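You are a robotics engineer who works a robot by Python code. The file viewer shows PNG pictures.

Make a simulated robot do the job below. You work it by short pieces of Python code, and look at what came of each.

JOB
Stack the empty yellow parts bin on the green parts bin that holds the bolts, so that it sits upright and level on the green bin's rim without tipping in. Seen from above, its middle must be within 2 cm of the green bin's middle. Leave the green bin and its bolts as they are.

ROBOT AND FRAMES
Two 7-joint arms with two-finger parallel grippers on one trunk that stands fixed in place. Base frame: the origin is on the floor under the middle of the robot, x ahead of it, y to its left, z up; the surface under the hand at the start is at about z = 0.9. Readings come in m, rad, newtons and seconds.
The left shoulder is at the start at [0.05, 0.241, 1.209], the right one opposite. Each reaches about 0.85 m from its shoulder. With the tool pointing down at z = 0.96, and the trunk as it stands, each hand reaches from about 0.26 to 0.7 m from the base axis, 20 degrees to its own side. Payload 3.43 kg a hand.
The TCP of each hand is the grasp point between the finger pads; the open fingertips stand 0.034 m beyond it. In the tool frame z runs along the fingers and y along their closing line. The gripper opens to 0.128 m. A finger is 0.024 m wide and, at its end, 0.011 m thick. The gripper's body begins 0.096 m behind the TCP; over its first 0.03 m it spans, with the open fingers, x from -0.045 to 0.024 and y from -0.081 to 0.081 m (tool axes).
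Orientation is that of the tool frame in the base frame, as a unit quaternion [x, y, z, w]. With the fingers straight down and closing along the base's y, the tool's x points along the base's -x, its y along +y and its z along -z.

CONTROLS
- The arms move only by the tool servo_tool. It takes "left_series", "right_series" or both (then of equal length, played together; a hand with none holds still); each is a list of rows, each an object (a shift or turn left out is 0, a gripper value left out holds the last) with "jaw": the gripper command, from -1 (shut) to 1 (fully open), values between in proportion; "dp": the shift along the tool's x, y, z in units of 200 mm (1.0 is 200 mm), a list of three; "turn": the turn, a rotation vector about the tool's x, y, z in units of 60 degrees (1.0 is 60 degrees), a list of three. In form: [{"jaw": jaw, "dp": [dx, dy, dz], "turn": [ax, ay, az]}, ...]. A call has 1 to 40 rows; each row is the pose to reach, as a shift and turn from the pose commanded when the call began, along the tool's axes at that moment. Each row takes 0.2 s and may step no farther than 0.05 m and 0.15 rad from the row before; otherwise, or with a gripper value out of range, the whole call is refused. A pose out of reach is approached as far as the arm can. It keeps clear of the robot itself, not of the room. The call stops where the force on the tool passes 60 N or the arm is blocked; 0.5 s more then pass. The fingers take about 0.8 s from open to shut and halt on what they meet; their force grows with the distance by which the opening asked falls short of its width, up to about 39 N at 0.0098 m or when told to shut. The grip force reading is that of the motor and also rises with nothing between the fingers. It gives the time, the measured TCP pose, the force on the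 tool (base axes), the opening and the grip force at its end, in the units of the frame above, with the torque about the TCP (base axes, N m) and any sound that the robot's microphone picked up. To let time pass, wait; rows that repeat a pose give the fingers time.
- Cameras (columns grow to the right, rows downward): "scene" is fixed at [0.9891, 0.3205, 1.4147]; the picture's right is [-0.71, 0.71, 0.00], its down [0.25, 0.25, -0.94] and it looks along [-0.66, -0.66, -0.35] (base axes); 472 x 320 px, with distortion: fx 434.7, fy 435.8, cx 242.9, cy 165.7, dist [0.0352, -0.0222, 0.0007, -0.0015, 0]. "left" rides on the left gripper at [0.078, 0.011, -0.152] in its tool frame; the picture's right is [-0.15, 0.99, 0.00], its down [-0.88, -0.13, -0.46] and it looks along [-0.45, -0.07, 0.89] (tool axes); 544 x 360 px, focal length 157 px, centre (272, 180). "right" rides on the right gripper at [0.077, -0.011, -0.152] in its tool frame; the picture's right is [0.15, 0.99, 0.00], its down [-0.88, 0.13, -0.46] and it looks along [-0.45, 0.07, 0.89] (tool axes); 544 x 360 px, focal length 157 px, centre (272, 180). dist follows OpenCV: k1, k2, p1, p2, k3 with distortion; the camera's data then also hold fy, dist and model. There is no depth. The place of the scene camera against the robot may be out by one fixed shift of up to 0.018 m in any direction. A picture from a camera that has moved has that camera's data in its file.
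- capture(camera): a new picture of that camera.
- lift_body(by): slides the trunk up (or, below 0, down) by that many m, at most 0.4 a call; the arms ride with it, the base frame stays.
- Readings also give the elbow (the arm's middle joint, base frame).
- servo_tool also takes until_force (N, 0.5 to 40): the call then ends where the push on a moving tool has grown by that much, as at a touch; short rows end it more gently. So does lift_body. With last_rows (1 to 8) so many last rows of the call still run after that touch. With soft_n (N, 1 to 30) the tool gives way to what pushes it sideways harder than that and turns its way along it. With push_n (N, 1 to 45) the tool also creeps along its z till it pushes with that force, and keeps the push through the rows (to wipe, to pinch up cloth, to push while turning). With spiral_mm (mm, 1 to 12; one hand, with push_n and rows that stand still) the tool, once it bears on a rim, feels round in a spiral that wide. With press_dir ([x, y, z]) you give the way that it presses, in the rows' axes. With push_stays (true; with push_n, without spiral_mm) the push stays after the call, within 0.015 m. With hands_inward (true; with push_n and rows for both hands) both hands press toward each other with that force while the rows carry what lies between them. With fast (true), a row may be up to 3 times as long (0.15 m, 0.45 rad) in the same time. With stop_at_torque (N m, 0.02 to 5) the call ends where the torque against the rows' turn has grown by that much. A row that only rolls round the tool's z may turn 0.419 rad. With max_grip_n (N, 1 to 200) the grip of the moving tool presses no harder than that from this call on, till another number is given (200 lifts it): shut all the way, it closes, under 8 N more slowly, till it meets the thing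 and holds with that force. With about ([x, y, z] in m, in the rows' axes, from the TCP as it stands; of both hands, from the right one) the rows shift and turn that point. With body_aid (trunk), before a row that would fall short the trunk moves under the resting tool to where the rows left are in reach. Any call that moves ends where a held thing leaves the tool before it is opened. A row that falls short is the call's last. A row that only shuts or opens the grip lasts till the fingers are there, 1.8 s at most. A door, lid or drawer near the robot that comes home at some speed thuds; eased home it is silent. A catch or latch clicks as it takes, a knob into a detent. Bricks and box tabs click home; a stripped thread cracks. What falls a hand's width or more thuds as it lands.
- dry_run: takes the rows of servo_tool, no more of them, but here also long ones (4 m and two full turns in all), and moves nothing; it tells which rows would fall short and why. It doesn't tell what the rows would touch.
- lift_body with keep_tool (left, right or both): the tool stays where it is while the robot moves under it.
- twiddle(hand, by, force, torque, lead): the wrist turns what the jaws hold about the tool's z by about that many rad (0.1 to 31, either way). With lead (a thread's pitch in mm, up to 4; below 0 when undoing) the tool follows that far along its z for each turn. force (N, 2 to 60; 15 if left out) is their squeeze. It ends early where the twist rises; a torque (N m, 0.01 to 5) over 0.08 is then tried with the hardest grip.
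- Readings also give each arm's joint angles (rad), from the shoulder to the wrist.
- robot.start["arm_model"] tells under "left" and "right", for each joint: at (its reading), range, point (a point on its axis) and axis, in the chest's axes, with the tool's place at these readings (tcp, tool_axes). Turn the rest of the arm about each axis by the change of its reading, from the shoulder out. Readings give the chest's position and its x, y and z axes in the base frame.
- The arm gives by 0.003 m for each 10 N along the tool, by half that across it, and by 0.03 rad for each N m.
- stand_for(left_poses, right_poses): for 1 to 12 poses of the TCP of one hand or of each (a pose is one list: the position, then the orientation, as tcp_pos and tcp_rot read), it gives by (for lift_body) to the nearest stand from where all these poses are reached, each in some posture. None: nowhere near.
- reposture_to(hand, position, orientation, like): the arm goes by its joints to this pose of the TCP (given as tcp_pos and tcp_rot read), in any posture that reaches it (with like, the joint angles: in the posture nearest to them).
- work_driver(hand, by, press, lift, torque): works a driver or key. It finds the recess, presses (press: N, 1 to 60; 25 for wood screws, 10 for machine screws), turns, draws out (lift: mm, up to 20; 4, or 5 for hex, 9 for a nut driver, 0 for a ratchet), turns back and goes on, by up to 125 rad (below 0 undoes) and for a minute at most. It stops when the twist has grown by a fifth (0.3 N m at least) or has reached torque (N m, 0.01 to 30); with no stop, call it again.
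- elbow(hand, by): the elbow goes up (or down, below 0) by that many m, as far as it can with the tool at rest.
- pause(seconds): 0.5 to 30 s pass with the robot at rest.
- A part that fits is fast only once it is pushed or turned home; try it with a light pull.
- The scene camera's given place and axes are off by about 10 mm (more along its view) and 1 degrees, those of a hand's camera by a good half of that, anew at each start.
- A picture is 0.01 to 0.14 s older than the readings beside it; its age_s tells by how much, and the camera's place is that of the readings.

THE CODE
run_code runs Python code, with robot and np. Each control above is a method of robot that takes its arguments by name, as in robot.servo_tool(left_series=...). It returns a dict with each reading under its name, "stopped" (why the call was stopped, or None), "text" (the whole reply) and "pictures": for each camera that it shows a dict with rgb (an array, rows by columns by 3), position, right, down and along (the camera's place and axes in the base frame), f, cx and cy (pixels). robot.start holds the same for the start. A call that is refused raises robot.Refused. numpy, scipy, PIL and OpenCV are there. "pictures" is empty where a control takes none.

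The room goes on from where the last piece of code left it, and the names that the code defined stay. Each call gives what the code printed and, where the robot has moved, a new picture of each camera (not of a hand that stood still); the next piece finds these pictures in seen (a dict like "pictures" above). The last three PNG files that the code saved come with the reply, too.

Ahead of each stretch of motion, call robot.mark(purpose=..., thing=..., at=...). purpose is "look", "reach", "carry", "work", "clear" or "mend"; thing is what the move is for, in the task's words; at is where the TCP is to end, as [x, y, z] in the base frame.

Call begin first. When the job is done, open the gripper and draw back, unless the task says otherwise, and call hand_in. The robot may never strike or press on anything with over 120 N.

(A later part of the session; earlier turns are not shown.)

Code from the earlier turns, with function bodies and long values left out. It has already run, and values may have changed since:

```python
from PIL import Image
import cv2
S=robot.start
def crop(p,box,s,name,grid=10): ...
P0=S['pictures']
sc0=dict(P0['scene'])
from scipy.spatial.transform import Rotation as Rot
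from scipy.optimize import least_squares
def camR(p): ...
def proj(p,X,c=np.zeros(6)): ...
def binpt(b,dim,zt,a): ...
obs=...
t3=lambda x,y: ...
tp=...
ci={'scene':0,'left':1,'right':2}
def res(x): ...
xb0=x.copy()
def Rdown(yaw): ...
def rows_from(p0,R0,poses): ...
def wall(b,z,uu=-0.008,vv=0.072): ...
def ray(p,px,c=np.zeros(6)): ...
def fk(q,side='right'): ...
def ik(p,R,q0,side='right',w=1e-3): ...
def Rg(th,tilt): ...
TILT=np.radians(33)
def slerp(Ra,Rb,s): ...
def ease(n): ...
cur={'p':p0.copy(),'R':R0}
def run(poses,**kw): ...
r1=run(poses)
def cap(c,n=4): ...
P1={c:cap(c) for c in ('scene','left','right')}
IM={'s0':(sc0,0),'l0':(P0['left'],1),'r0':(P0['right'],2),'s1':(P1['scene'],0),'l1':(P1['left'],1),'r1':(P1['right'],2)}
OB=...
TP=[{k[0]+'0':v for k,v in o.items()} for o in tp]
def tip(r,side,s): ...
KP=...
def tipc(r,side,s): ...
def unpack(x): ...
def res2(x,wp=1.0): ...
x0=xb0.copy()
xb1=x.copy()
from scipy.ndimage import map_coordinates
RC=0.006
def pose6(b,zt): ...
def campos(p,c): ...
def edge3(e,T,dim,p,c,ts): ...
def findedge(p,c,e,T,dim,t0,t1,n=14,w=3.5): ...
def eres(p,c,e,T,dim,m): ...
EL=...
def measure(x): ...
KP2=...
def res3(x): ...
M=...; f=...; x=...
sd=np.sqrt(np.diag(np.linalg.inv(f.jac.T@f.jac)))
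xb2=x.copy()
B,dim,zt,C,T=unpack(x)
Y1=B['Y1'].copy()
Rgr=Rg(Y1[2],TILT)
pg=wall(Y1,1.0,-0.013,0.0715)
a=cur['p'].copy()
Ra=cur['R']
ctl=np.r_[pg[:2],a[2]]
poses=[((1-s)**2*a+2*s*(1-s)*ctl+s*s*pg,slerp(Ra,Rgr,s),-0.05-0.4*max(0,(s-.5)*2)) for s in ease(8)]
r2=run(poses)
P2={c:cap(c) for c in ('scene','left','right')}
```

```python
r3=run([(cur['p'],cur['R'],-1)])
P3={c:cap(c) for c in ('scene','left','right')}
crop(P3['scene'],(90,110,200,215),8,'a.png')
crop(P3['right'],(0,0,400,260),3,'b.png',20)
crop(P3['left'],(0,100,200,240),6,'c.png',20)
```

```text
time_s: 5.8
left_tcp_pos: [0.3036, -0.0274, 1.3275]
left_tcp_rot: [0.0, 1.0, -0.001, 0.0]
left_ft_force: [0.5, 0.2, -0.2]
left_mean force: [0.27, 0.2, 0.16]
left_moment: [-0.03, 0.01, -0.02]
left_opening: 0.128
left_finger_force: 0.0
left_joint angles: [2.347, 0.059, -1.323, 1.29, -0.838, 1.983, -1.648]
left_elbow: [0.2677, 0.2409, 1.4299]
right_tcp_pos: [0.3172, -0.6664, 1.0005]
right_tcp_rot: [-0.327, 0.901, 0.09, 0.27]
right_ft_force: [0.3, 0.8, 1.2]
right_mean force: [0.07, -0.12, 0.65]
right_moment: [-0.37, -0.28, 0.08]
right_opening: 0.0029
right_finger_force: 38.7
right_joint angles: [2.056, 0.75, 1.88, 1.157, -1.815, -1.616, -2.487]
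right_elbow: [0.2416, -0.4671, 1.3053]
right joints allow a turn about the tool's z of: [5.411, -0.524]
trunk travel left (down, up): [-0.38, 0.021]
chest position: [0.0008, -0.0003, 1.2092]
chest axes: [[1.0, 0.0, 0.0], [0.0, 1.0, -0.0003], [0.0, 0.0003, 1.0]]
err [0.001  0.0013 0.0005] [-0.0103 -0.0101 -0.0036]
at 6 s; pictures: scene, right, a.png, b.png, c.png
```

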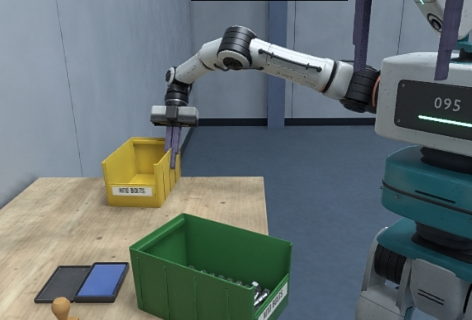

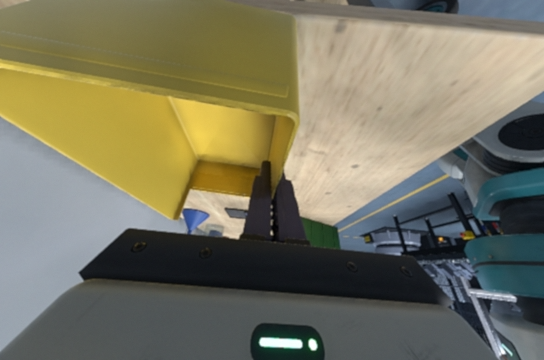

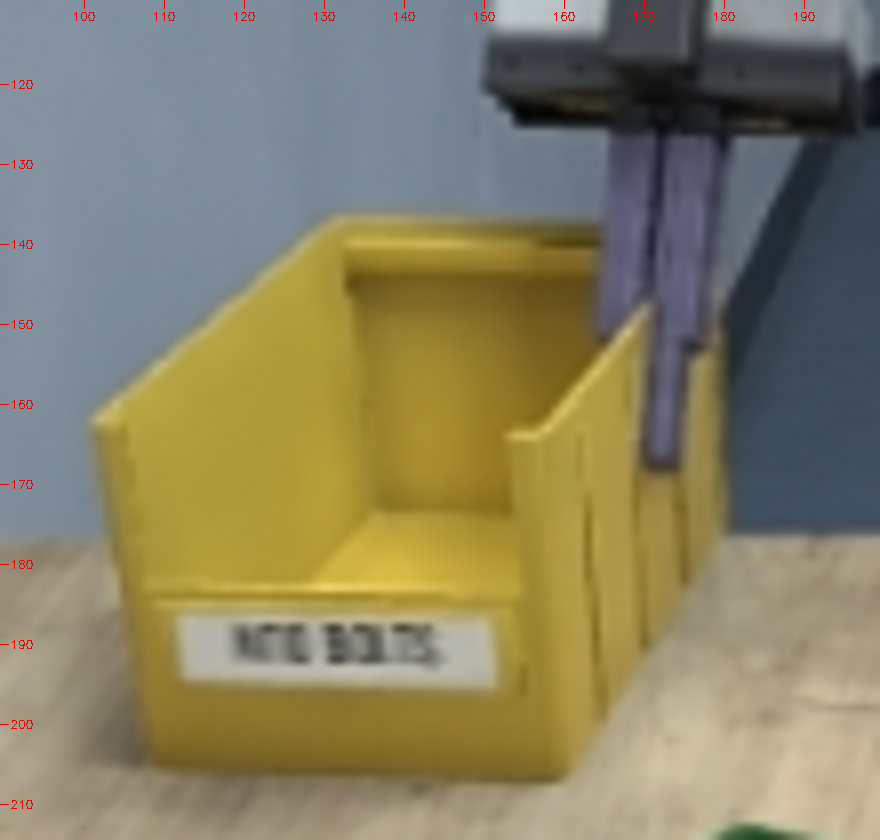

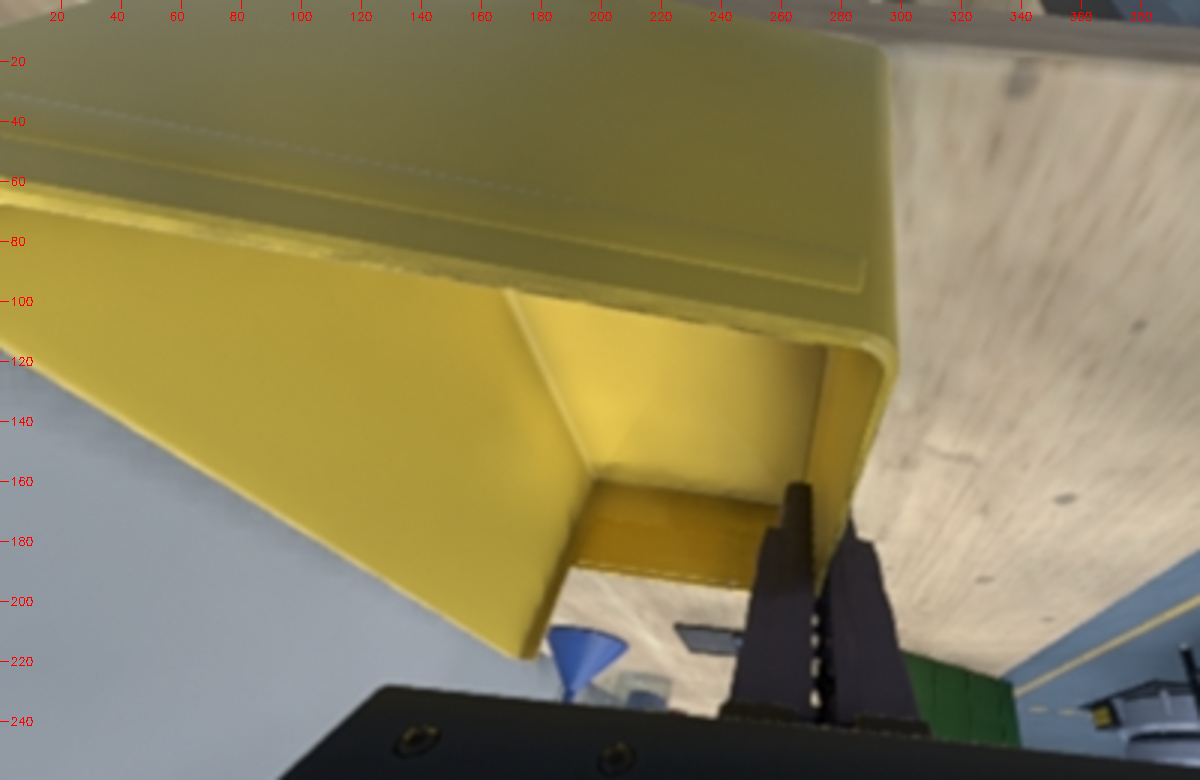

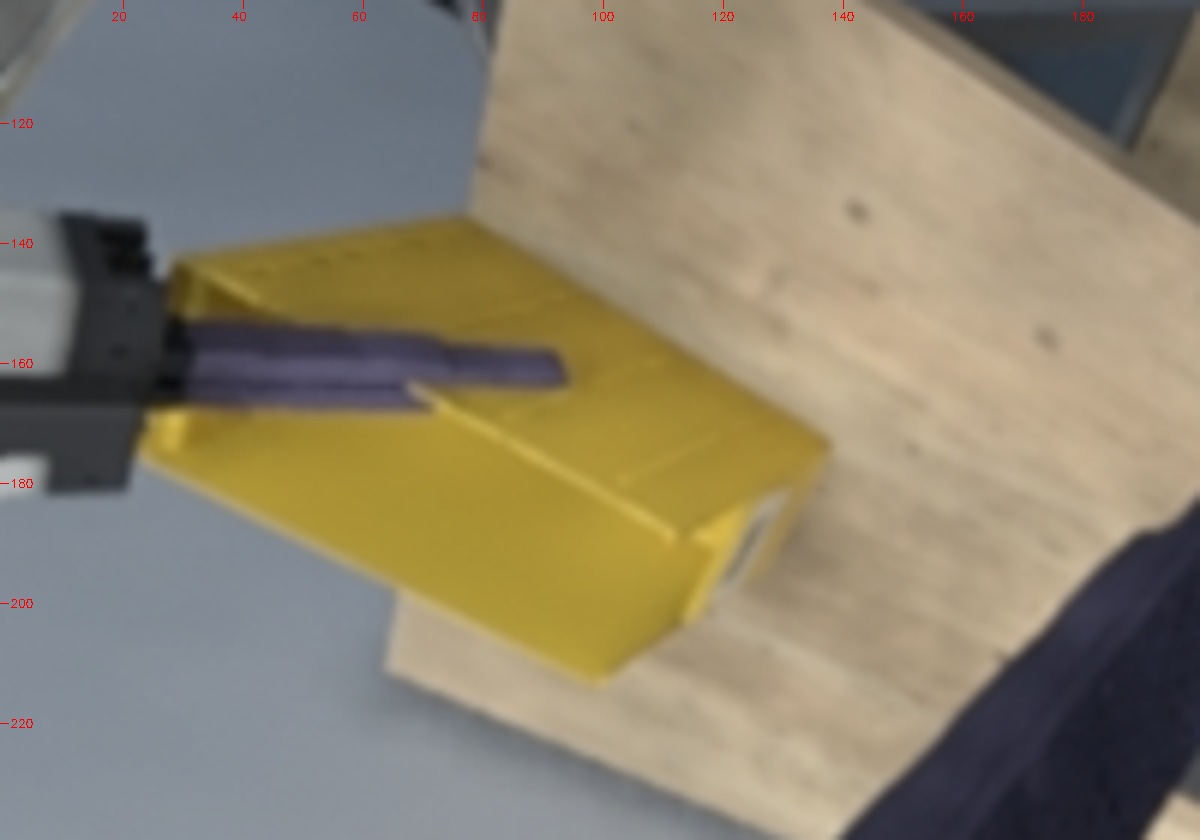

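```python
def edge3(e,T,dim,p,c,ts):
    t,R=T; L,W,H=dim[:3]; tu,tv,rc=(dim[3:6] if len(dim)>3 else (0,0,RC)); k=e[0]; ts=np.asarray(ts); o=np.ones_like(ts)
    if k=='u': X=np.stack([ts*(L/2-tu*(1-e[2])),e[1]*(W/2-tv*(1-e[2]))*o,e[2]*H*o],1)
    elif k=='v': X=np.stack([e[1]*(L/2-tu*(1-e[2]))*o,ts*(W/2-tv*(1-e[2])),e[2]*H*o],1)
    else:
        a=np.array([e[1]*(L/2-rc),e[2]*(W/2-rc)]); d=a-R.inv().apply(campos(p,c)-t)[:2]; n=np.array([-d[1],d[0]])/np.linalg.norm(d)
        if n@a<0: n=-n
        a=a+rc*n; X=np.stack([a[0]-e[1]*tu*(1-ts),a[1]-e[2]*tv*(1-ts),ts*H],1)
    return R.apply(X)+t
def binpt(b,dim,zt,a):
    x,y,th=b; L,W,H=dim[:3]; tu,tv=(dim[3:5] if len(dim)>3 else (0,0))
    u=np.array([np.cos(th),np.sin(th),0]); v=np.array([-np.sin(th),np.cos(th),0])
    return np.array([x,y,zt])+u*a[0]*(L/2-tu*(1-a[2]))+v*a[1]*(W/2-tv*(1-a[2]))+np.array([0,0,H*a[2]])
def unpack(x): return {'Y0':x[0:3],'G':x[3:6],'Y1':x[6:9],'Y2':x[44:47]},np.r_[x[9:12],x[41:44]],x[12],x[13:31].reshape(3,6),x[31:41].reshape(-1,2)
IM.update({'s2':(P2['scene'],0),'l2':(P2['left'],1),'r2':(P2['right'],2)})
EL=EL[:31]
EL+=[('s2','Y2',('u',-1,1),-.85,.85),('s2','Y2',('v',1,0),-.8,.8),('s2','Y2',('u',1,0),-.8,.85),('s2','Y2',('z',1,-1),.1,.9),('s2','Y2',('v',-1,1),-.8,0),
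('l2','Y2',('u',1,0),-.85,.85),('l2','Y2',('u',-1,1),-.8,.9),('l2','Y2',('z',-1,1),.1,.9),
('r2','Y2',('u',-1,1),-.75,.9),('r2','Y2',('u',1,1),-.92,.8),('r2','Y2',('z',-1,1),.1,.95),('r2','Y2',('v',-1,0),.45,.85)]
TP[2]['r2']=t3(1063,498);TP[3]['r2']=t3(983,578);TP[4]['r2']=t3(1047,616)
KP2=KP2[:6]+[('r2',tipc(r2,'right',-1),t3(757,478)),('r2',tipc(r2,'right',1),t3(876,494))]
x=np.r_[xb2,0.002,0.002,0.006,xb2[6]-0.003,xb2[7],xb2[8]]
for it in range(4):
    M=measure(x); f=least_squares(res3,x,loss='soft_l1',x_scale=0.01); x=f.x
sd=np.sqrt(np.diag(np.linalg.inv(f.jac.T@f.jac)))
print(x[:13],sd[:13],x[41:],sd[41:],x[13:31].reshape(3,6),sep='\n'); print(np.degrees(x[[2,5,8,46]])); xb3=x.copy()
B,dim,zt,C,T=unpack(x)
for (im,b,e,_,_),m in zip(EL,M):
    r=eres(IM[im][0],C[IM[im][1]],e,pose6(B[b],zt),dim,m); print(im,b,e,len(r),r.mean().round(2),r.std().round(2))
def overlay(p,c,Ts,dim,box,s,name):
    x0,y0,x1,y1=box
    im=np.array(Image.fromarray(p['rgb'][y0:y1,x0:x1]).resize(((x1-x0)*s,(y1-y0)*s),Image.BICUBIC)).copy()
    for T_,col in zip(Ts,[(255,0,0),(0,0,255)]):
        for e in [(k,a,b) for k in 'uv' for a in (-1,1) for b in (0,1)]+[('z',a,b) for a in (-1,1) for b in (-1,1)]:
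            q=proj(p,edge3(e,T_,dim,p,c,np.linspace(0 if e[0]=='z' else -1,1,10)),c)
            cv2.polylines(im,[((q-[x0,y0]+.5)*s).round().astype(np.int32)],False,col,1)
    Image.fromarray(im).save(name)
overlay(P2['right'],C[2],[pose6(B['Y2'],zt)],dim,(0,0,400,260),4,'a.png')
overlay(P1['right'],C[2],[pose6(B['Y1'],zt)],dim,(130,0,380,250),5,'b.png')
overlay(sc0,C[0],[pose6(B['G'],zt),pose6(B['Y0'],zt)],dim,(60,130,305,320),6,'c.png')
```

```text
[ 0.4422 -0.7079  0.6819  0.5735 -0.1897  1.841   0.3715 -0.7145  0.6943  0.2314  0.146   0.1251  0.8993]
[0.0011 0.0013 0.005  0.0013 0.0011 0.0055 0.0009 0.0008 0.0036 0.001  0.0005 0.0005 0.0008]
[ 0.0032  0.0038  0.001   0.371  -0.7138  0.6941]
[0.0005 0.0004 0.0009 0.0009 0.0009 0.0036]
[[-0.005   0.0069  0.0192 -0.0001 -0.0086  0.0037]
 [ 0.0017 -0.002   0.0049 -0.0055 -0.0013 -0.0097]
 [-0.001  -0.0048  0.0064 -0.012   0.0089  0.0003]]
[ 39.072  105.479   39.7791  39.7672]
s0 Y0 ('u', -1, 1) 14 -0.29 0.16
s0 Y0 ('v', 1, 0) 14 -0.22 0.63
s0 Y0 ('u', 1, 0) 14 0.25 0.29
s0 Y0 ('z', 1, -1) 14 0.05 0.21
s0 Y0 ('z', -1, 1) 14 -0.11 0.22
s1 Y1 ('u', -1, 1) 14 -0.22 0.1
s1 Y1 ('v', 1, 0) 14 -0.41 0.41
s1 Y1 ('u', 1, 0) 14 -0.03 0.26
s1 Y1 ('z', 1, -1) 14 0.54 0.13
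s1 Y1 ('z', -1, 1) 14 -0.25 0.71
s0 Y0 ('v', -1, 1) 14 0.07 0.12
s1 Y1 ('v', -1, 1) 14 -0.22 0.02
r1 Y1 ('u', -1, 1) 14 0.35 0.2
r1 Y1 ('u', 1, 1) 13 -0.23 0.14
r1 Y1 ('z', -1, 1) 14 0.08 0.1
l1 Y1 ('u', 1, 0) 14 0.08 0.09
l1 Y1 ('u', -1, 1) 14 0.22 0.11
l1 Y1 ('z', -1, 1) 14 -0.08 0.06
l0 Y0 ('u', 1, 0) 14 -0.19 0.13
l0 Y0 ('u', -1, 1) 14 -0.29 0.7
s0 G ('u', 1, 1) 14 0.08 0.17
s0 G ('v', -1, 1) 14 -0.05 0.06
s0 G ('z', -1, -1) 14 -0.07 0.14
s0 G ('z', 1, 1) 14 0.09 0.11
s0 G ('u', -1, 0) 12 -0.02 0.07
s0 G ('v', 1, 0) 14 0.02 0.09
l0 G ('u', -1, 1) 14 -0.07 0.12
l0 G ('v', -1, 1) 14 -0.03 0.12
l0 G ('u', 1, 0) 14 0.0 0.24
r0 G ('u', 1, 0) 14 -0.1 0.1
r0 Y0 ('u', 1, 0) 14 0.18 0.4
s2 Y2 ('u', -1, 1) 14 -0.04 0.04
s2 Y2 ('v', 1, 0) 14 0.2 0.38
s2 Y2 ('u', 1, 0) 14 0.21 0.37
s2 Y2 ('z', 1, -1) 14 -0.29 0.13
s2 Y2 ('v', -1, 1) 14 -0.03 0.1
l2 Y2 ('u', 1, 0) 14 -0.05 0.1
l2 Y2 ('u', -1, 1) 14 0.06 0.07
l2 Y2 ('z', -1, 1) 14 0.12 0.07
r2 Y2 ('u', -1, 1) 13 -0.1 0.27
r2 Y2 ('u', 1, 1) 14 0.29 1.36
r2 Y2 ('z', -1, 1) 14 -0.24 0.43
r2 Y2 ('v', -1, 0) 14 0.05 0.39
at 6 s; pictures: a.png, b.png, c.png
```

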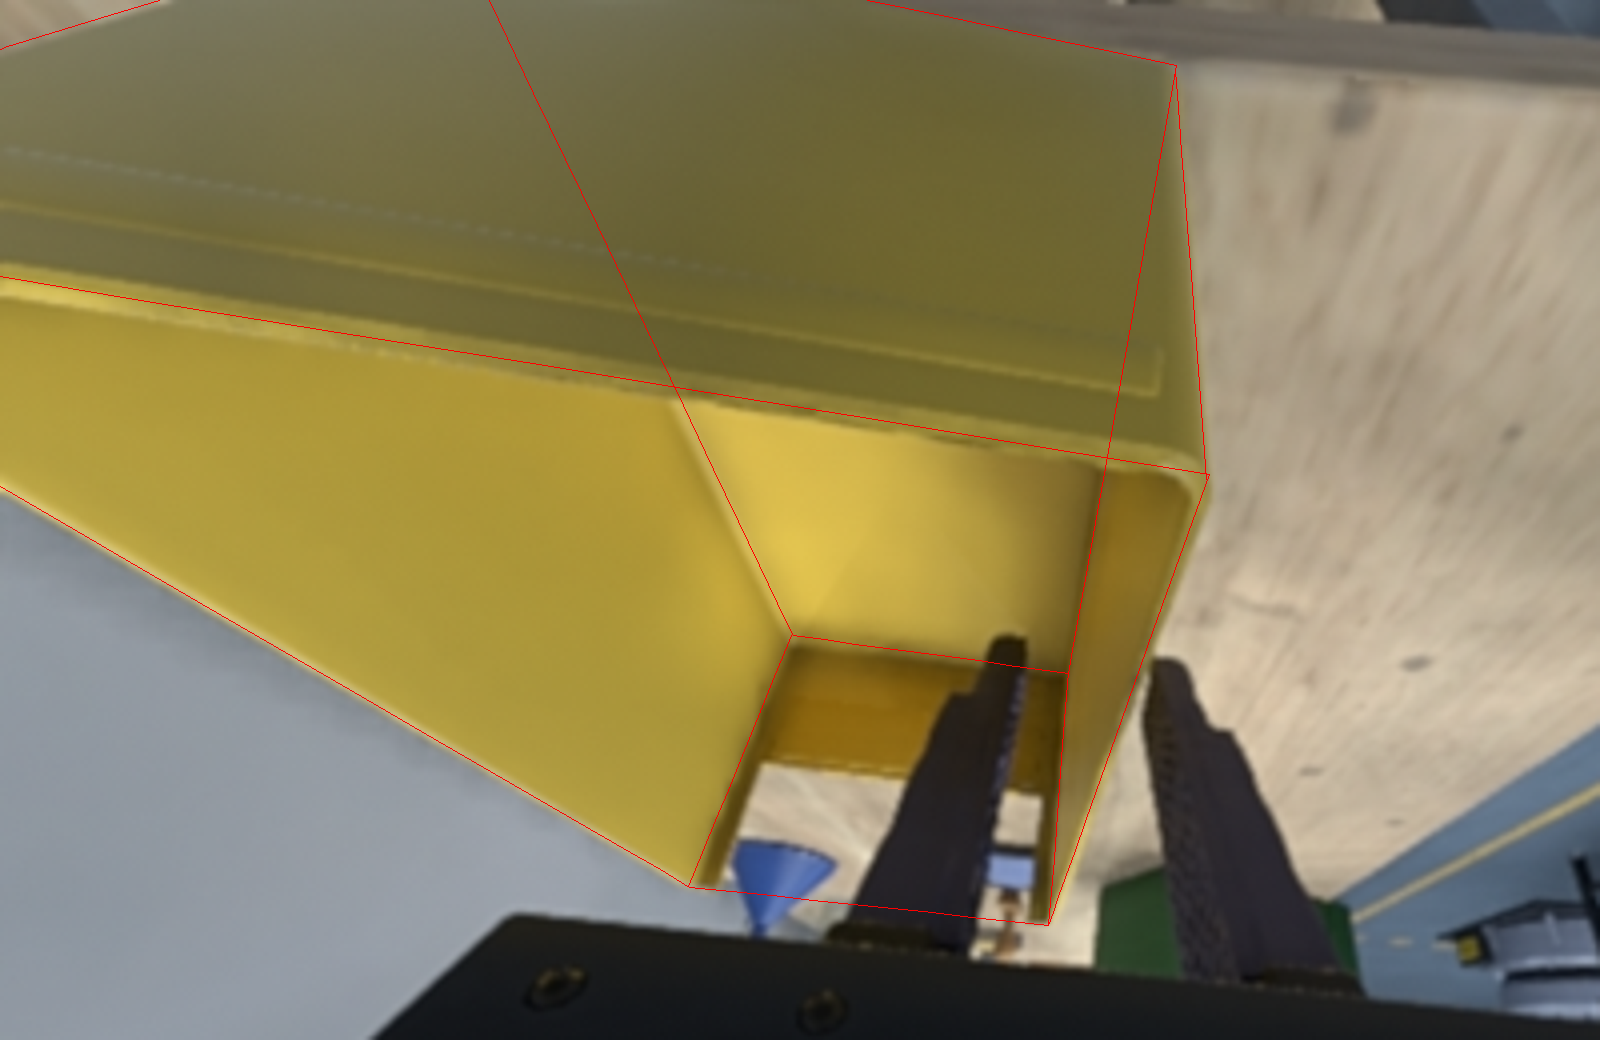

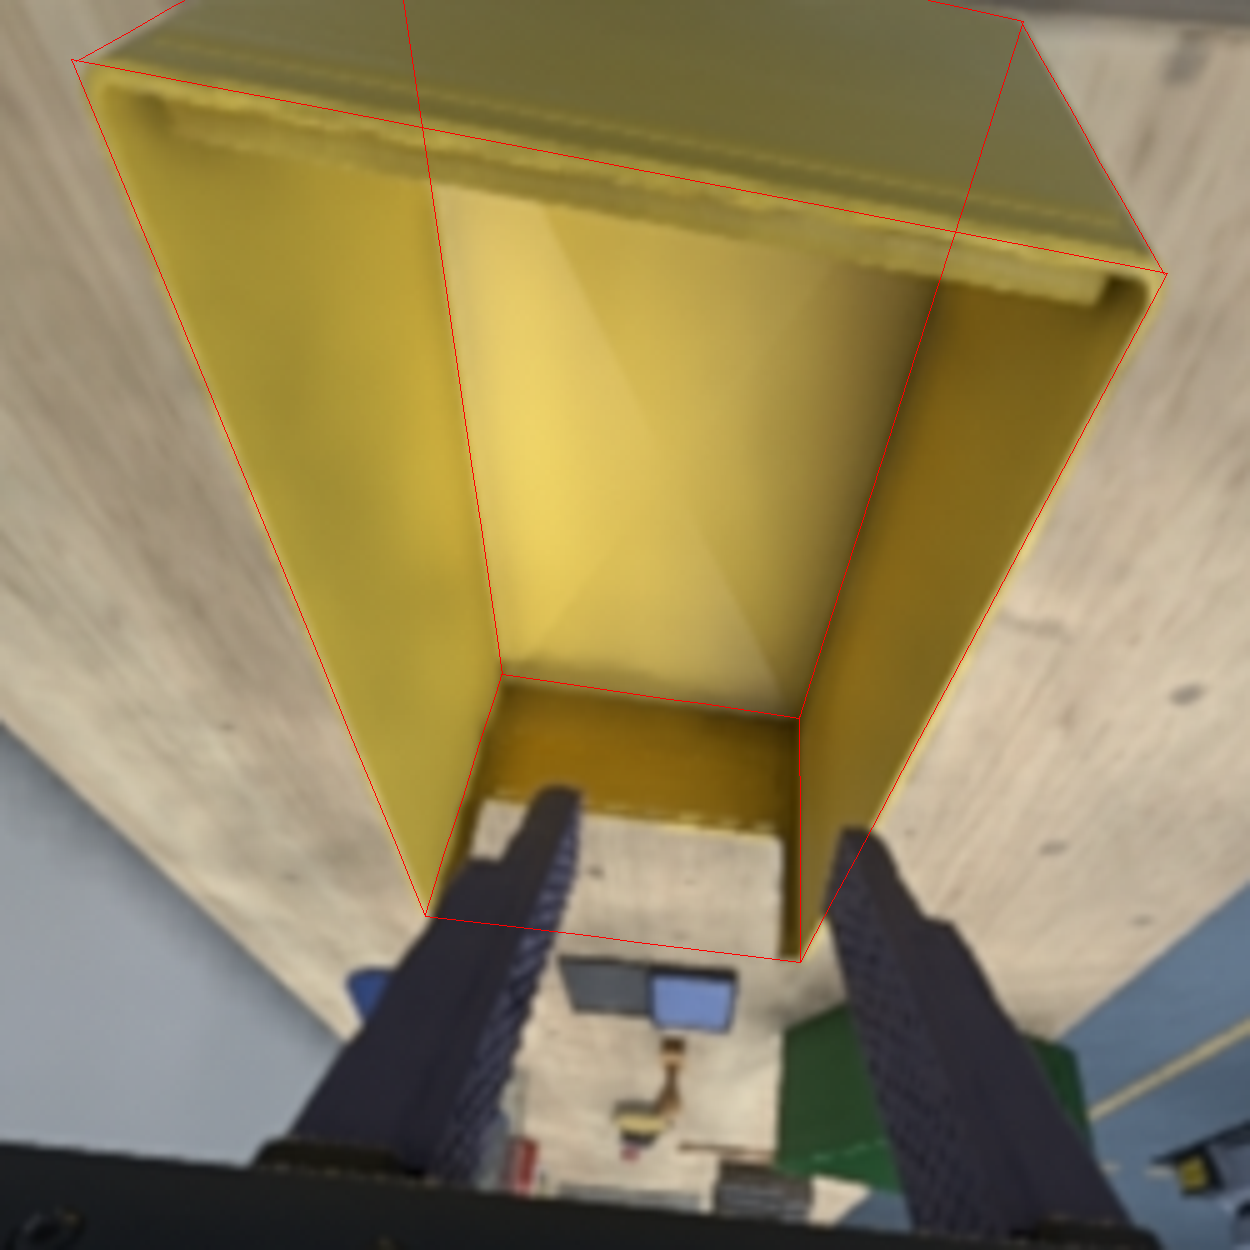

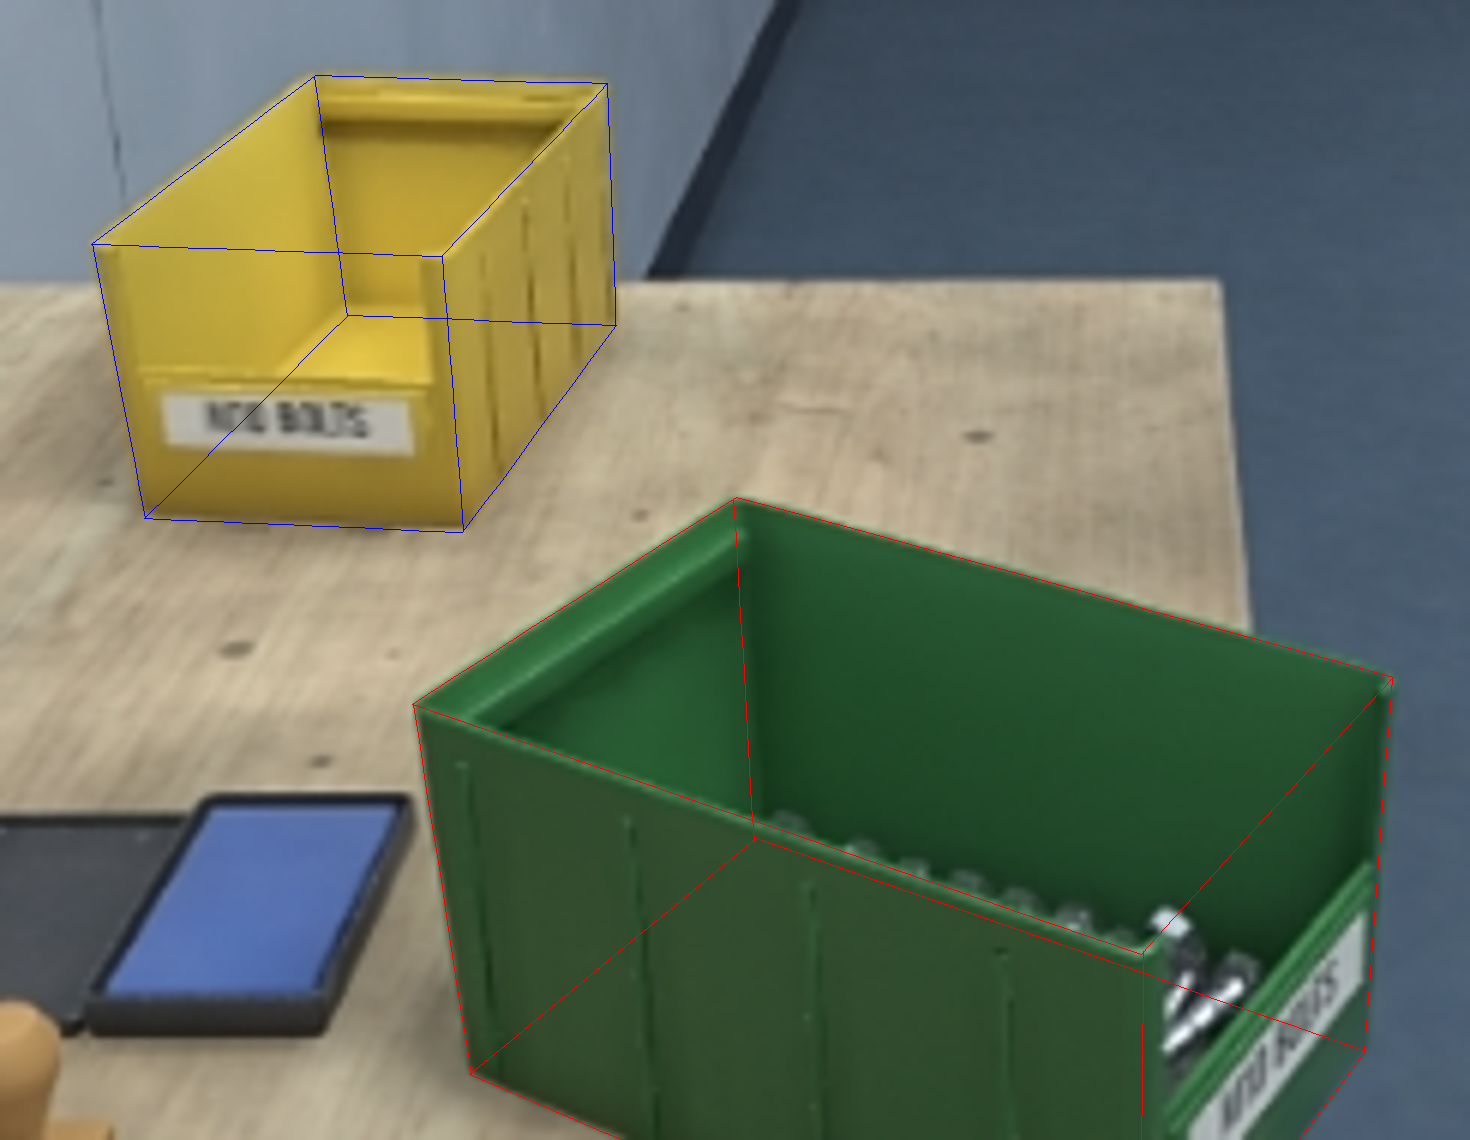

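```python
G=B['G'].copy(); DIM=dim.copy(); ZT=zt; CC=C.copy()
def fitpose(P,T0,edges,n=3,show=True,w=3.5):
    t,R=T0
    for it in range(n):
        MM=[findedge(P[c],CC[ci[c]],e,(t,R),DIM,a,b,w=w if it<n-1 else 3.5) for c,e,a,b in edges]
        def rr(z):
            T_=(t+z[:3],Rot.from_rotvec(z[3:])*R)
            return np.concatenate([eres(P[c],CC[ci[c]],e,T_,DIM,m)/0.7 for (c,e,a,b),m in zip(edges,MM)]+[z/np.array([.02]*3+[.1]*3)])
        ff=least_squares(rr,np.zeros(6),loss='soft_l1',x_scale=0.01); t=t+ff.x[:3]; R=Rot.from_rotvec(ff.x[3:])*R
    if show:
        for (c,e,a,b),m in zip(edges,MM):
            r=eres(P[c],CC[ci[c]],e,(t,R),DIM,m)
            print('  ',c,e,len(r),r.mean().round(2) if len(r) else None,r.std().round(2) if len(r) else None)
        print(t,'yaw,pitch,roll',R.as_euler('ZYX',degrees=True),'sd',np.sqrt(np.diag(np.linalg.inv(ff.jac.T@ff.jac))))
    return t,R
nm={'s':'scene','l':'left','r':'right'}
E3=[(nm[im[0]],e,a,b) for im,bb,e,a,b in EL if bb=='Y2']
E3=[(c,e,a,-0.45 if (c=='right' and e==('u',1,1)) else b) for c,e,a,b in E3]
T3=fitpose(P3,pose6(B['Y2'],ZT),E3)
ER=[e for e in E3 if e[0]=='right']
hand=(cur['Rm'].inv().apply(T3[0]-cur['m']),cur['Rm'].inv()*T3[1])
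tcp_in_bin=T3[1].inv().apply(cur['m']-T3[0]); print(tcp_in_bin,(T3[1].inv()*cur['Rm']*Rg(0,TILT).inv()).as_rotvec())
ROLL=-0.036
def carry(skew,dz=0.025):
    th=G[2]+np.radians(skew); Rb=Rot.from_euler('z',th)
    pe=np.r_[G[:2],ZT+DIM[2]+dz]+Rb.apply(tcp_in_bin); a=cur['p']
    c1=a+[0,0,0.17]; c2=np.r_[a[:2]+0.45*(pe-a)[:2],pe[2]+0.015]
    out=[]
    for s in ease(22):
        p=(1-s)**3*a+3*s*(1-s)**2*c1+3*s*s*(1-s)*c2+s**3*pe
        k=np.clip((s-0.08)/0.92,0,1); k=k*k*(3-2*k)*0.5+0.5*k
        out.append((p,Rot.from_euler('z',Y1[2]+(th-Y1[2])*k)*Rot.from_euler('x',ROLL*min(1,s/0.02))*Rg(0,TILT),None))
    return out
for sk in (7,-7):
    ps=carry(sk); pe,Re,_=ps[-1]
    ext=[(pe-[0,0,.03],Re,None),(pe-[0.01,-0.01,.03],Re,None),(pe-[0,0,.025]-Re.apply([0,0,.1]),Re,None)]
    print(sk,robot.dry_run(right_series=rows_from(cur['p'],cur['R'],ps+ext))['text'])
pp=np.array([p for p,_,_ in ps]); print(np.c_[pp,np.r_[0,np.linalg.norm(np.diff(pp,axis=0),axis=1)]])
```

```text
scene ('u', -1, 1) 14 -0.36 0.19
   scene ('v', 1, 0) 14 0.48 0.57
   scene ('u', 1, 0) 14 0.07 0.3
   scene ('z', 1, -1) 14 0.0 0.12
   scene ('v', -1, 1) 14 0.31 0.11
   left ('u', 1, 0) 14 -0.28 0.21
   left ('u', -1, 1) 14 -0.21 0.13
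   left ('z', -1, 1) 14 -0.19 0.04
   right ('u', -1, 1) 13 0.69 0.34
   right ('u', 1, 1) 14 0.55 0.94
   right ('z', -1, 1) 14 -0.39 0.16
   right ('v', -1, 0) 14 0.13 0.54
[ 0.3728 -0.7135  0.8991] yaw,pitch,roll [40.3078  0.0323  0.0525] sd [0.0003 0.0003 0.0003 0.0031 0.0032 0.0027]
[-0.012   0.072   0.1014] [-0.0153 -0.0016 -0.0115]
7 every row is in reach
-7 every row is in reach
[[ 0.3163 -0.6677  1.0026  0.    ]
 [ 0.3164 -0.6675  1.0101  0.0075]
 [ 0.3168 -0.6665  1.022   0.0119]
 [ 0.3178 -0.6639  1.0373  0.0155]
 [ 0.3199 -0.6588  1.0548  0.0184]
 [ 0.3235 -0.6502  1.0733  0.0207]
 [ 0.3288 -0.6372  1.0915  0.0231]
 [ 0.3363 -0.6191  1.1085  0.0259]
 [ 0.3459 -0.5958  1.1233  0.0293]
 [ 0.3577 -0.5672  1.1355  0.0332]
 [ 0.3714 -0.5339  1.1448  0.0372]
 [ 0.3867 -0.4968  1.1513  0.0406]
 [ 0.4031 -0.4571  1.1552  0.0431]
 [ 0.4199 -0.4162  1.1571  0.0443]
 [ 0.4367 -0.3757  1.1574  0.0439]
 [ 0.4526 -0.337   1.1568  0.0418]
 [ 0.4672 -0.3016  1.1555  0.0383]
 [ 0.4799 -0.2709  1.1541  0.0333]
 [ 0.4902 -0.2458  1.1528  0.0271]
 [ 0.4978 -0.2273  1.1517  0.02  ]
 [ 0.5025 -0.216   1.151   0.0123]
 [ 0.5041 -0.2122  1.1508  0.0041]]
at 6 s; pictures: scene
```

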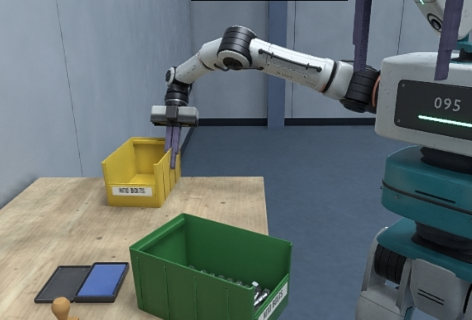

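```python
ps=carry(6)
print(robot.dry_run(right_series=rows_from(cur['p'],cur['R'],ps))['text'])
robot.mark(purpose='carry',thing='yellow parts bin',at=(ps[-1][0]-[0,0,0.025]).tolist())
r4=run(ps)
P4={c:cap(c) for c in ('scene','left','right')}
T4=(cur['m']+cur['Rm'].apply(hand[0]),cur['Rm']*hand[1])
overlay(P4['scene'],CC[0],[T4,pose6(G,ZT)],DIM,(90,90,330,320),5,'a.png')
overlay(P4['left'],CC[1],[T4,pose6(G,ZT)],DIM,(140,140,320,280),7,'b.png')
overlay(P4['right'],CC[2],[T4,pose6(G,ZT)],DIM,(0,0,400,260),3,'c.png')
```

```text
every row is in reach
time_s: 10.5
left_tcp_pos: [0.304, -0.0278, 1.3273]
left_tcp_rot: [0.0, 1.0, -0.001, 0.0]
left_ft_force: [0.3, -0.4, -0.9]
left_moment: [-0.04, -0.03, -0.01]
left_opening: 0.128
left_finger_force: 0.1
left_joint angles: [2.349, 0.058, -1.323, 1.286, -0.838, 1.984, -1.649]
left_elbow: [0.2677, 0.2409, 1.4299]
right_tcp_pos: [0.5114, -0.2278, 1.1506]
right_tcp_rot: [0.795, -0.536, -0.226, -0.172]
right_ft_force: [0.3, -0.4, -3.8]
right_moment: [-0.14, 0.21, 0.02]
right_opening: 0.0029
right_finger_force: 38.8
right_joint angles: [2.244, -0.199, 2.363, 1.155, -2.086, -1.848, -2.532]
right_elbow: [0.298, -0.1946, 1.3882]
right joints allow a turn about the tool's z of: [1.92, -0.524]
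trunk travel left (down, up): [-0.38, 0.021]
chest position: [0.0012, -0.0006, 1.2085]
chest axes: [[1.0, 0.0, -0.0004], [0.0, 1.0, 0.0001], [0.0004, -0.0001, 1.0]]
err [ 0.0005 -0.0006 -0.0002] [-0.0025  0.0042  0.0002]
at 11 s; pictures: scene, right, a.png, b.png, c.png
```

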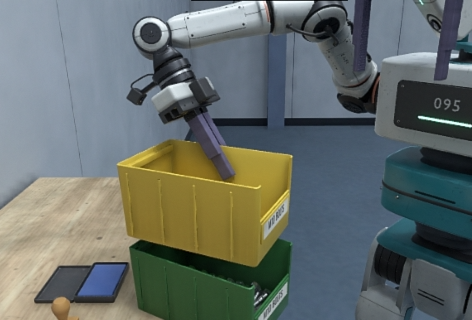

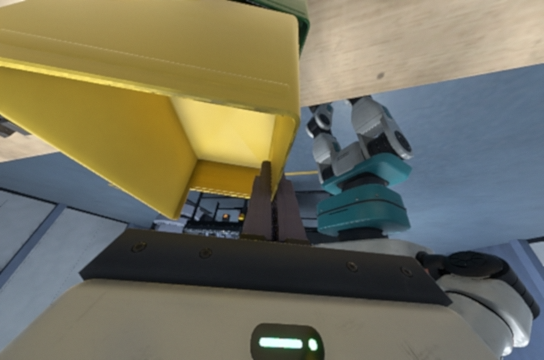

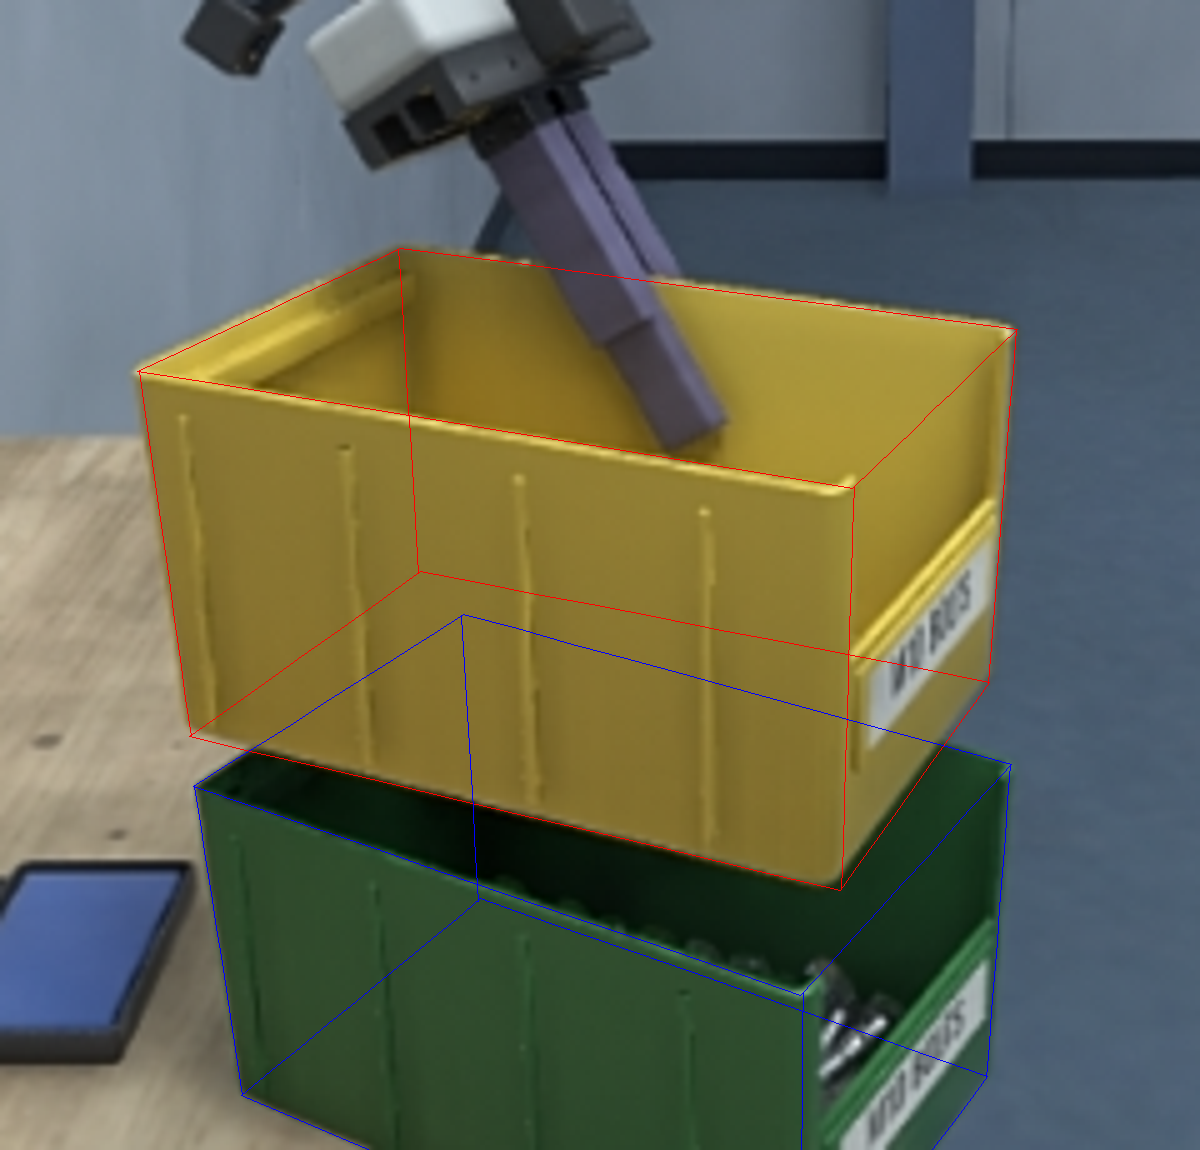

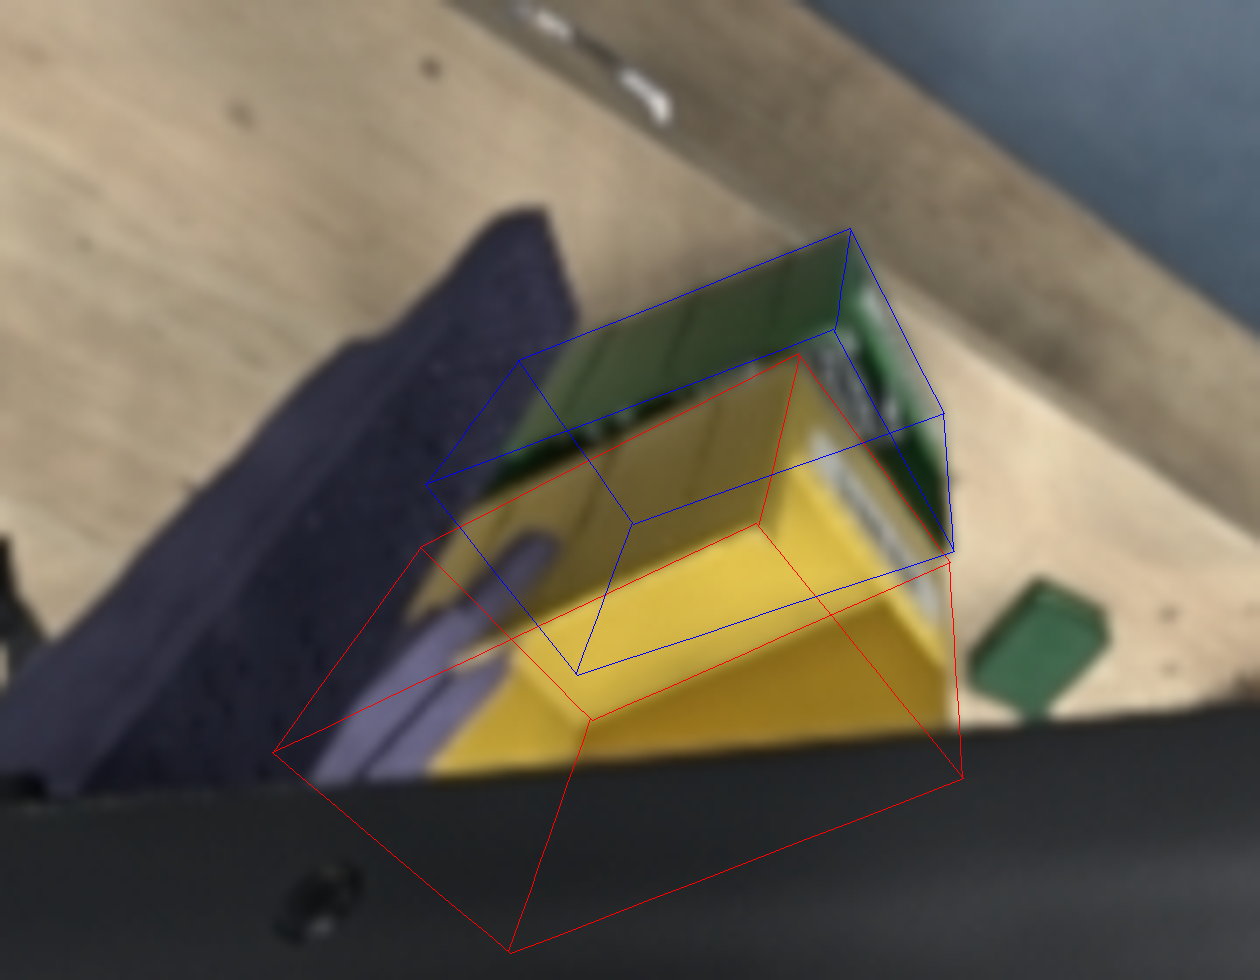

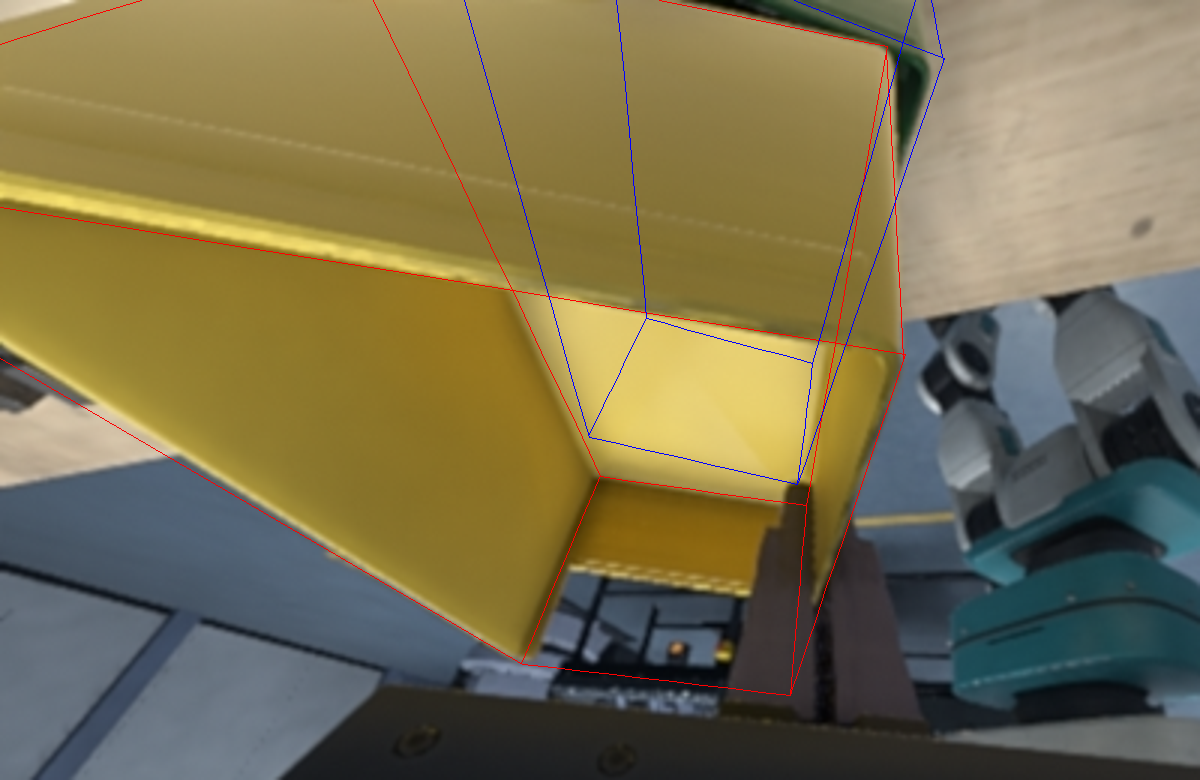

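```python
E4=[('scene',('u',1,1),0.1,.9),('scene',('u',1,1),-.92,-.55),('scene',('v',-1,1),-.85,.85),('scene',('z',-1,-1),.1,.9),('scene',('z',1,1),.6,.92),('scene',('u',-1,0),-.7,.9),('scene',('v',1,0),-.8,.2),('scene',('v',1,0),.5,.85),
('left',('u',1,0),-.6,.4),('left',('z',1,-1),.2,.65)]
Ta=fitpose(P4,T4,E4)
Tb=fitpose(P4,T4,E4+ER+[('right',('u',1,1),-.45,0.0)][:0],w=5)
EG=[('scene',('z',-1,-1),.1,.9),('scene',('z',1,1),.6,.92),('scene',('u',-1,0),-.92,-.62),('scene',('v',1,0),.5,.9),('scene',('u',1,1),.82,.95),('scene',('v',-1,1),-.92,-.75),('left',('u',1,0),-.4,.8),('right',('u',1,1),-.92,-.72)]
Tg=fitpose(P4,pose6(G,ZT),EG)
print(G,np.degrees(G[2]),ZT+DIM[2],T4[0],T4[1].as_euler('ZYX',degrees=True))
Rgb=Rot.from_euler('z',G[2])
for T_ in (T4,Ta,Tb): print(Rgb.inv().apply(T_[0]-np.r_[G[:2],ZT+DIM[2]]))
```

```text
scene ('u', 1, 1) 14 0.16 0.11
   scene ('u', 1, 1) 14 -0.13 0.32
   scene ('v', -1, 1) 14 0.03 0.33
   scene ('z', -1, -1) 14 0.27 0.19
   scene ('z', 1, 1) 14 -0.52 0.07
   scene ('u', -1, 0) 14 -0.15 0.1
   scene ('v', 1, 0) 14 0.04 0.04
   scene ('v', 1, 0) 14 0.24 0.03
   left ('u', 1, 0) 14 0.39 0.2
   left ('z', 1, -1) 12 0.43 2.07
[ 0.5739 -0.1917  1.0506] yaw,pitch,roll [111.0843  -0.0298   0.0448] sd [0.0005 0.0005 0.0003 0.0033 0.0043 0.0055]
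   scene ('u', 1, 1) 14 -0.07 0.12
   scene ('u', 1, 1) 14 -0.2 0.31
   scene ('v', -1, 1) 14 0.02 0.54
   scene ('z', -1, -1) 14 0.05 0.25
   scene ('z', 1, 1) 14 -0.41 0.08
   scene ('u', -1, 0) 14 0.11 0.15
   scene ('v', 1, 0) 14 0.63 0.2
   scene ('v', 1, 0) 14 0.25 0.07
   left ('u', 1, 0) 14 0.72 0.28
   left ('z', 1, -1) 13 0.26 2.07
   right ('u', -1, 1) 13 0.19 0.63
   right ('u', 1, 1) 14 0.28 0.67
   right ('z', -1, 1) 14 -0.59 0.86
   right ('v', -1, 0) 14 -0.04 0.16
[ 0.5743 -0.1907  1.051 ] yaw,pitch,roll [111.7165   0.0787   0.3718] sd [0.0002 0.0001 0.0001 0.0021 0.0019 0.0022]
   scene ('z', -1, -1) 14 -0.41 0.3
   scene ('z', 1, 1) 14 0.32 0.13
   scene ('u', -1, 0) 12 -0.0 0.07
   scene ('v', 1, 0) 14 -0.11 0.06
   scene ('u', 1, 1) 14 -0.02 0.19
   scene ('v', -1, 1) 14 0.08 0.06
   left ('u', 1, 0) 14 0.04 0.21
   right ('u', 1, 1) 14 -0.17 0.65
[ 0.5734 -0.1895  0.9001] yaw,pitch,roll [105.4575   0.2388   0.983 ] sd [0.0004 0.0004 0.0003 0.004  0.0067 0.0063]
[ 0.5735 -0.1897  1.841 ] 105.47904294858121 1.0244253846403577 [ 0.5751 -0.1892  1.0503] [112.1482   0.1529  -0.9093]
[ 0.     -0.0017  0.0259]
[-0.002   0.0002  0.0262]
[-0.0011 -0.0005  0.0266]
at 11 s; pictures: none, as the robot has not moved
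```

```python
a=cur['p'].copy(); Rc=cur['R']; sh=Rgb.apply([0.0015,0,0])
dz=np.cumsum([4,5,5,4,3,2,1.5,1,.8,.7,.7,.7,.7,.7])/1000
robot.mark(purpose='carry',thing='yellow parts bin',at=(a+sh-[0,0,0.0265]).tolist())
r5=run([(a+sh*min(1,d/0.018)-[0,0,d],Rc,None) for d in dz],until_force=3.0)
P5={c:cap(c) for c in ('scene','left','right')}
crop(P5['scene'],(90,110,330,320),5,'a.png',20)
crop(P5['left'],(140,140,320,280),6,'b.png',20)
crop(P5['right'],(180,0,380,130),5,'c.png',20)
```

```text
time_s: 13.3
left_tcp_pos: [0.3039, -0.0278, 1.3274]
left_tcp_rot: [0.0, 1.0, -0.001, 0.0]
left_ft_force: [0.7, -0.6, 0.1]
left_moment: [0.02, -0.01, -0.01]
left_opening: 0.128
left_finger_force: 0.1
left_joint angles: [2.349, 0.058, -1.323, 1.286, -0.838, 1.984, -1.649]
left_elbow: [0.2677, 0.2409, 1.4299]
right_tcp_pos: [0.5102, -0.2244, 1.1246]
right_tcp_rot: [0.794, -0.536, -0.227, -0.174]
right_ft_force: [-0.3, 0.6, -2.1]
right_moment: [-0.07, 0.23, -0.01]
right_opening: 0.0029
right_finger_force: 39.4
right_joint angles: [2.215, -0.218, 2.367, 1.208, -2.066, -1.799, -2.573]
right_elbow: [0.3023, -0.1868, 1.3819]
right joints allow a turn about the tool's z of: [1.047, -0.349]
trunk travel left (down, up): [-0.38, 0.021]
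chest position: [0.001, -0.0007, 1.2085]
chest axes: [[1.0, 0.0, -0.0003], [0.0, 1.0, 0.0001], [0.0003, -0.0001, 1.0]]
stopped in row 11 (right hand): the force on the tool changed by as much as was asked; the commanded pose now lies on the row's line, as far along as the tool got
err [-0.0003  0.0014  0.0036] [ 0.0021  0.0041 -0.0014]
at 13 s; pictures: scene, right, a.png, b.png, c.png
```

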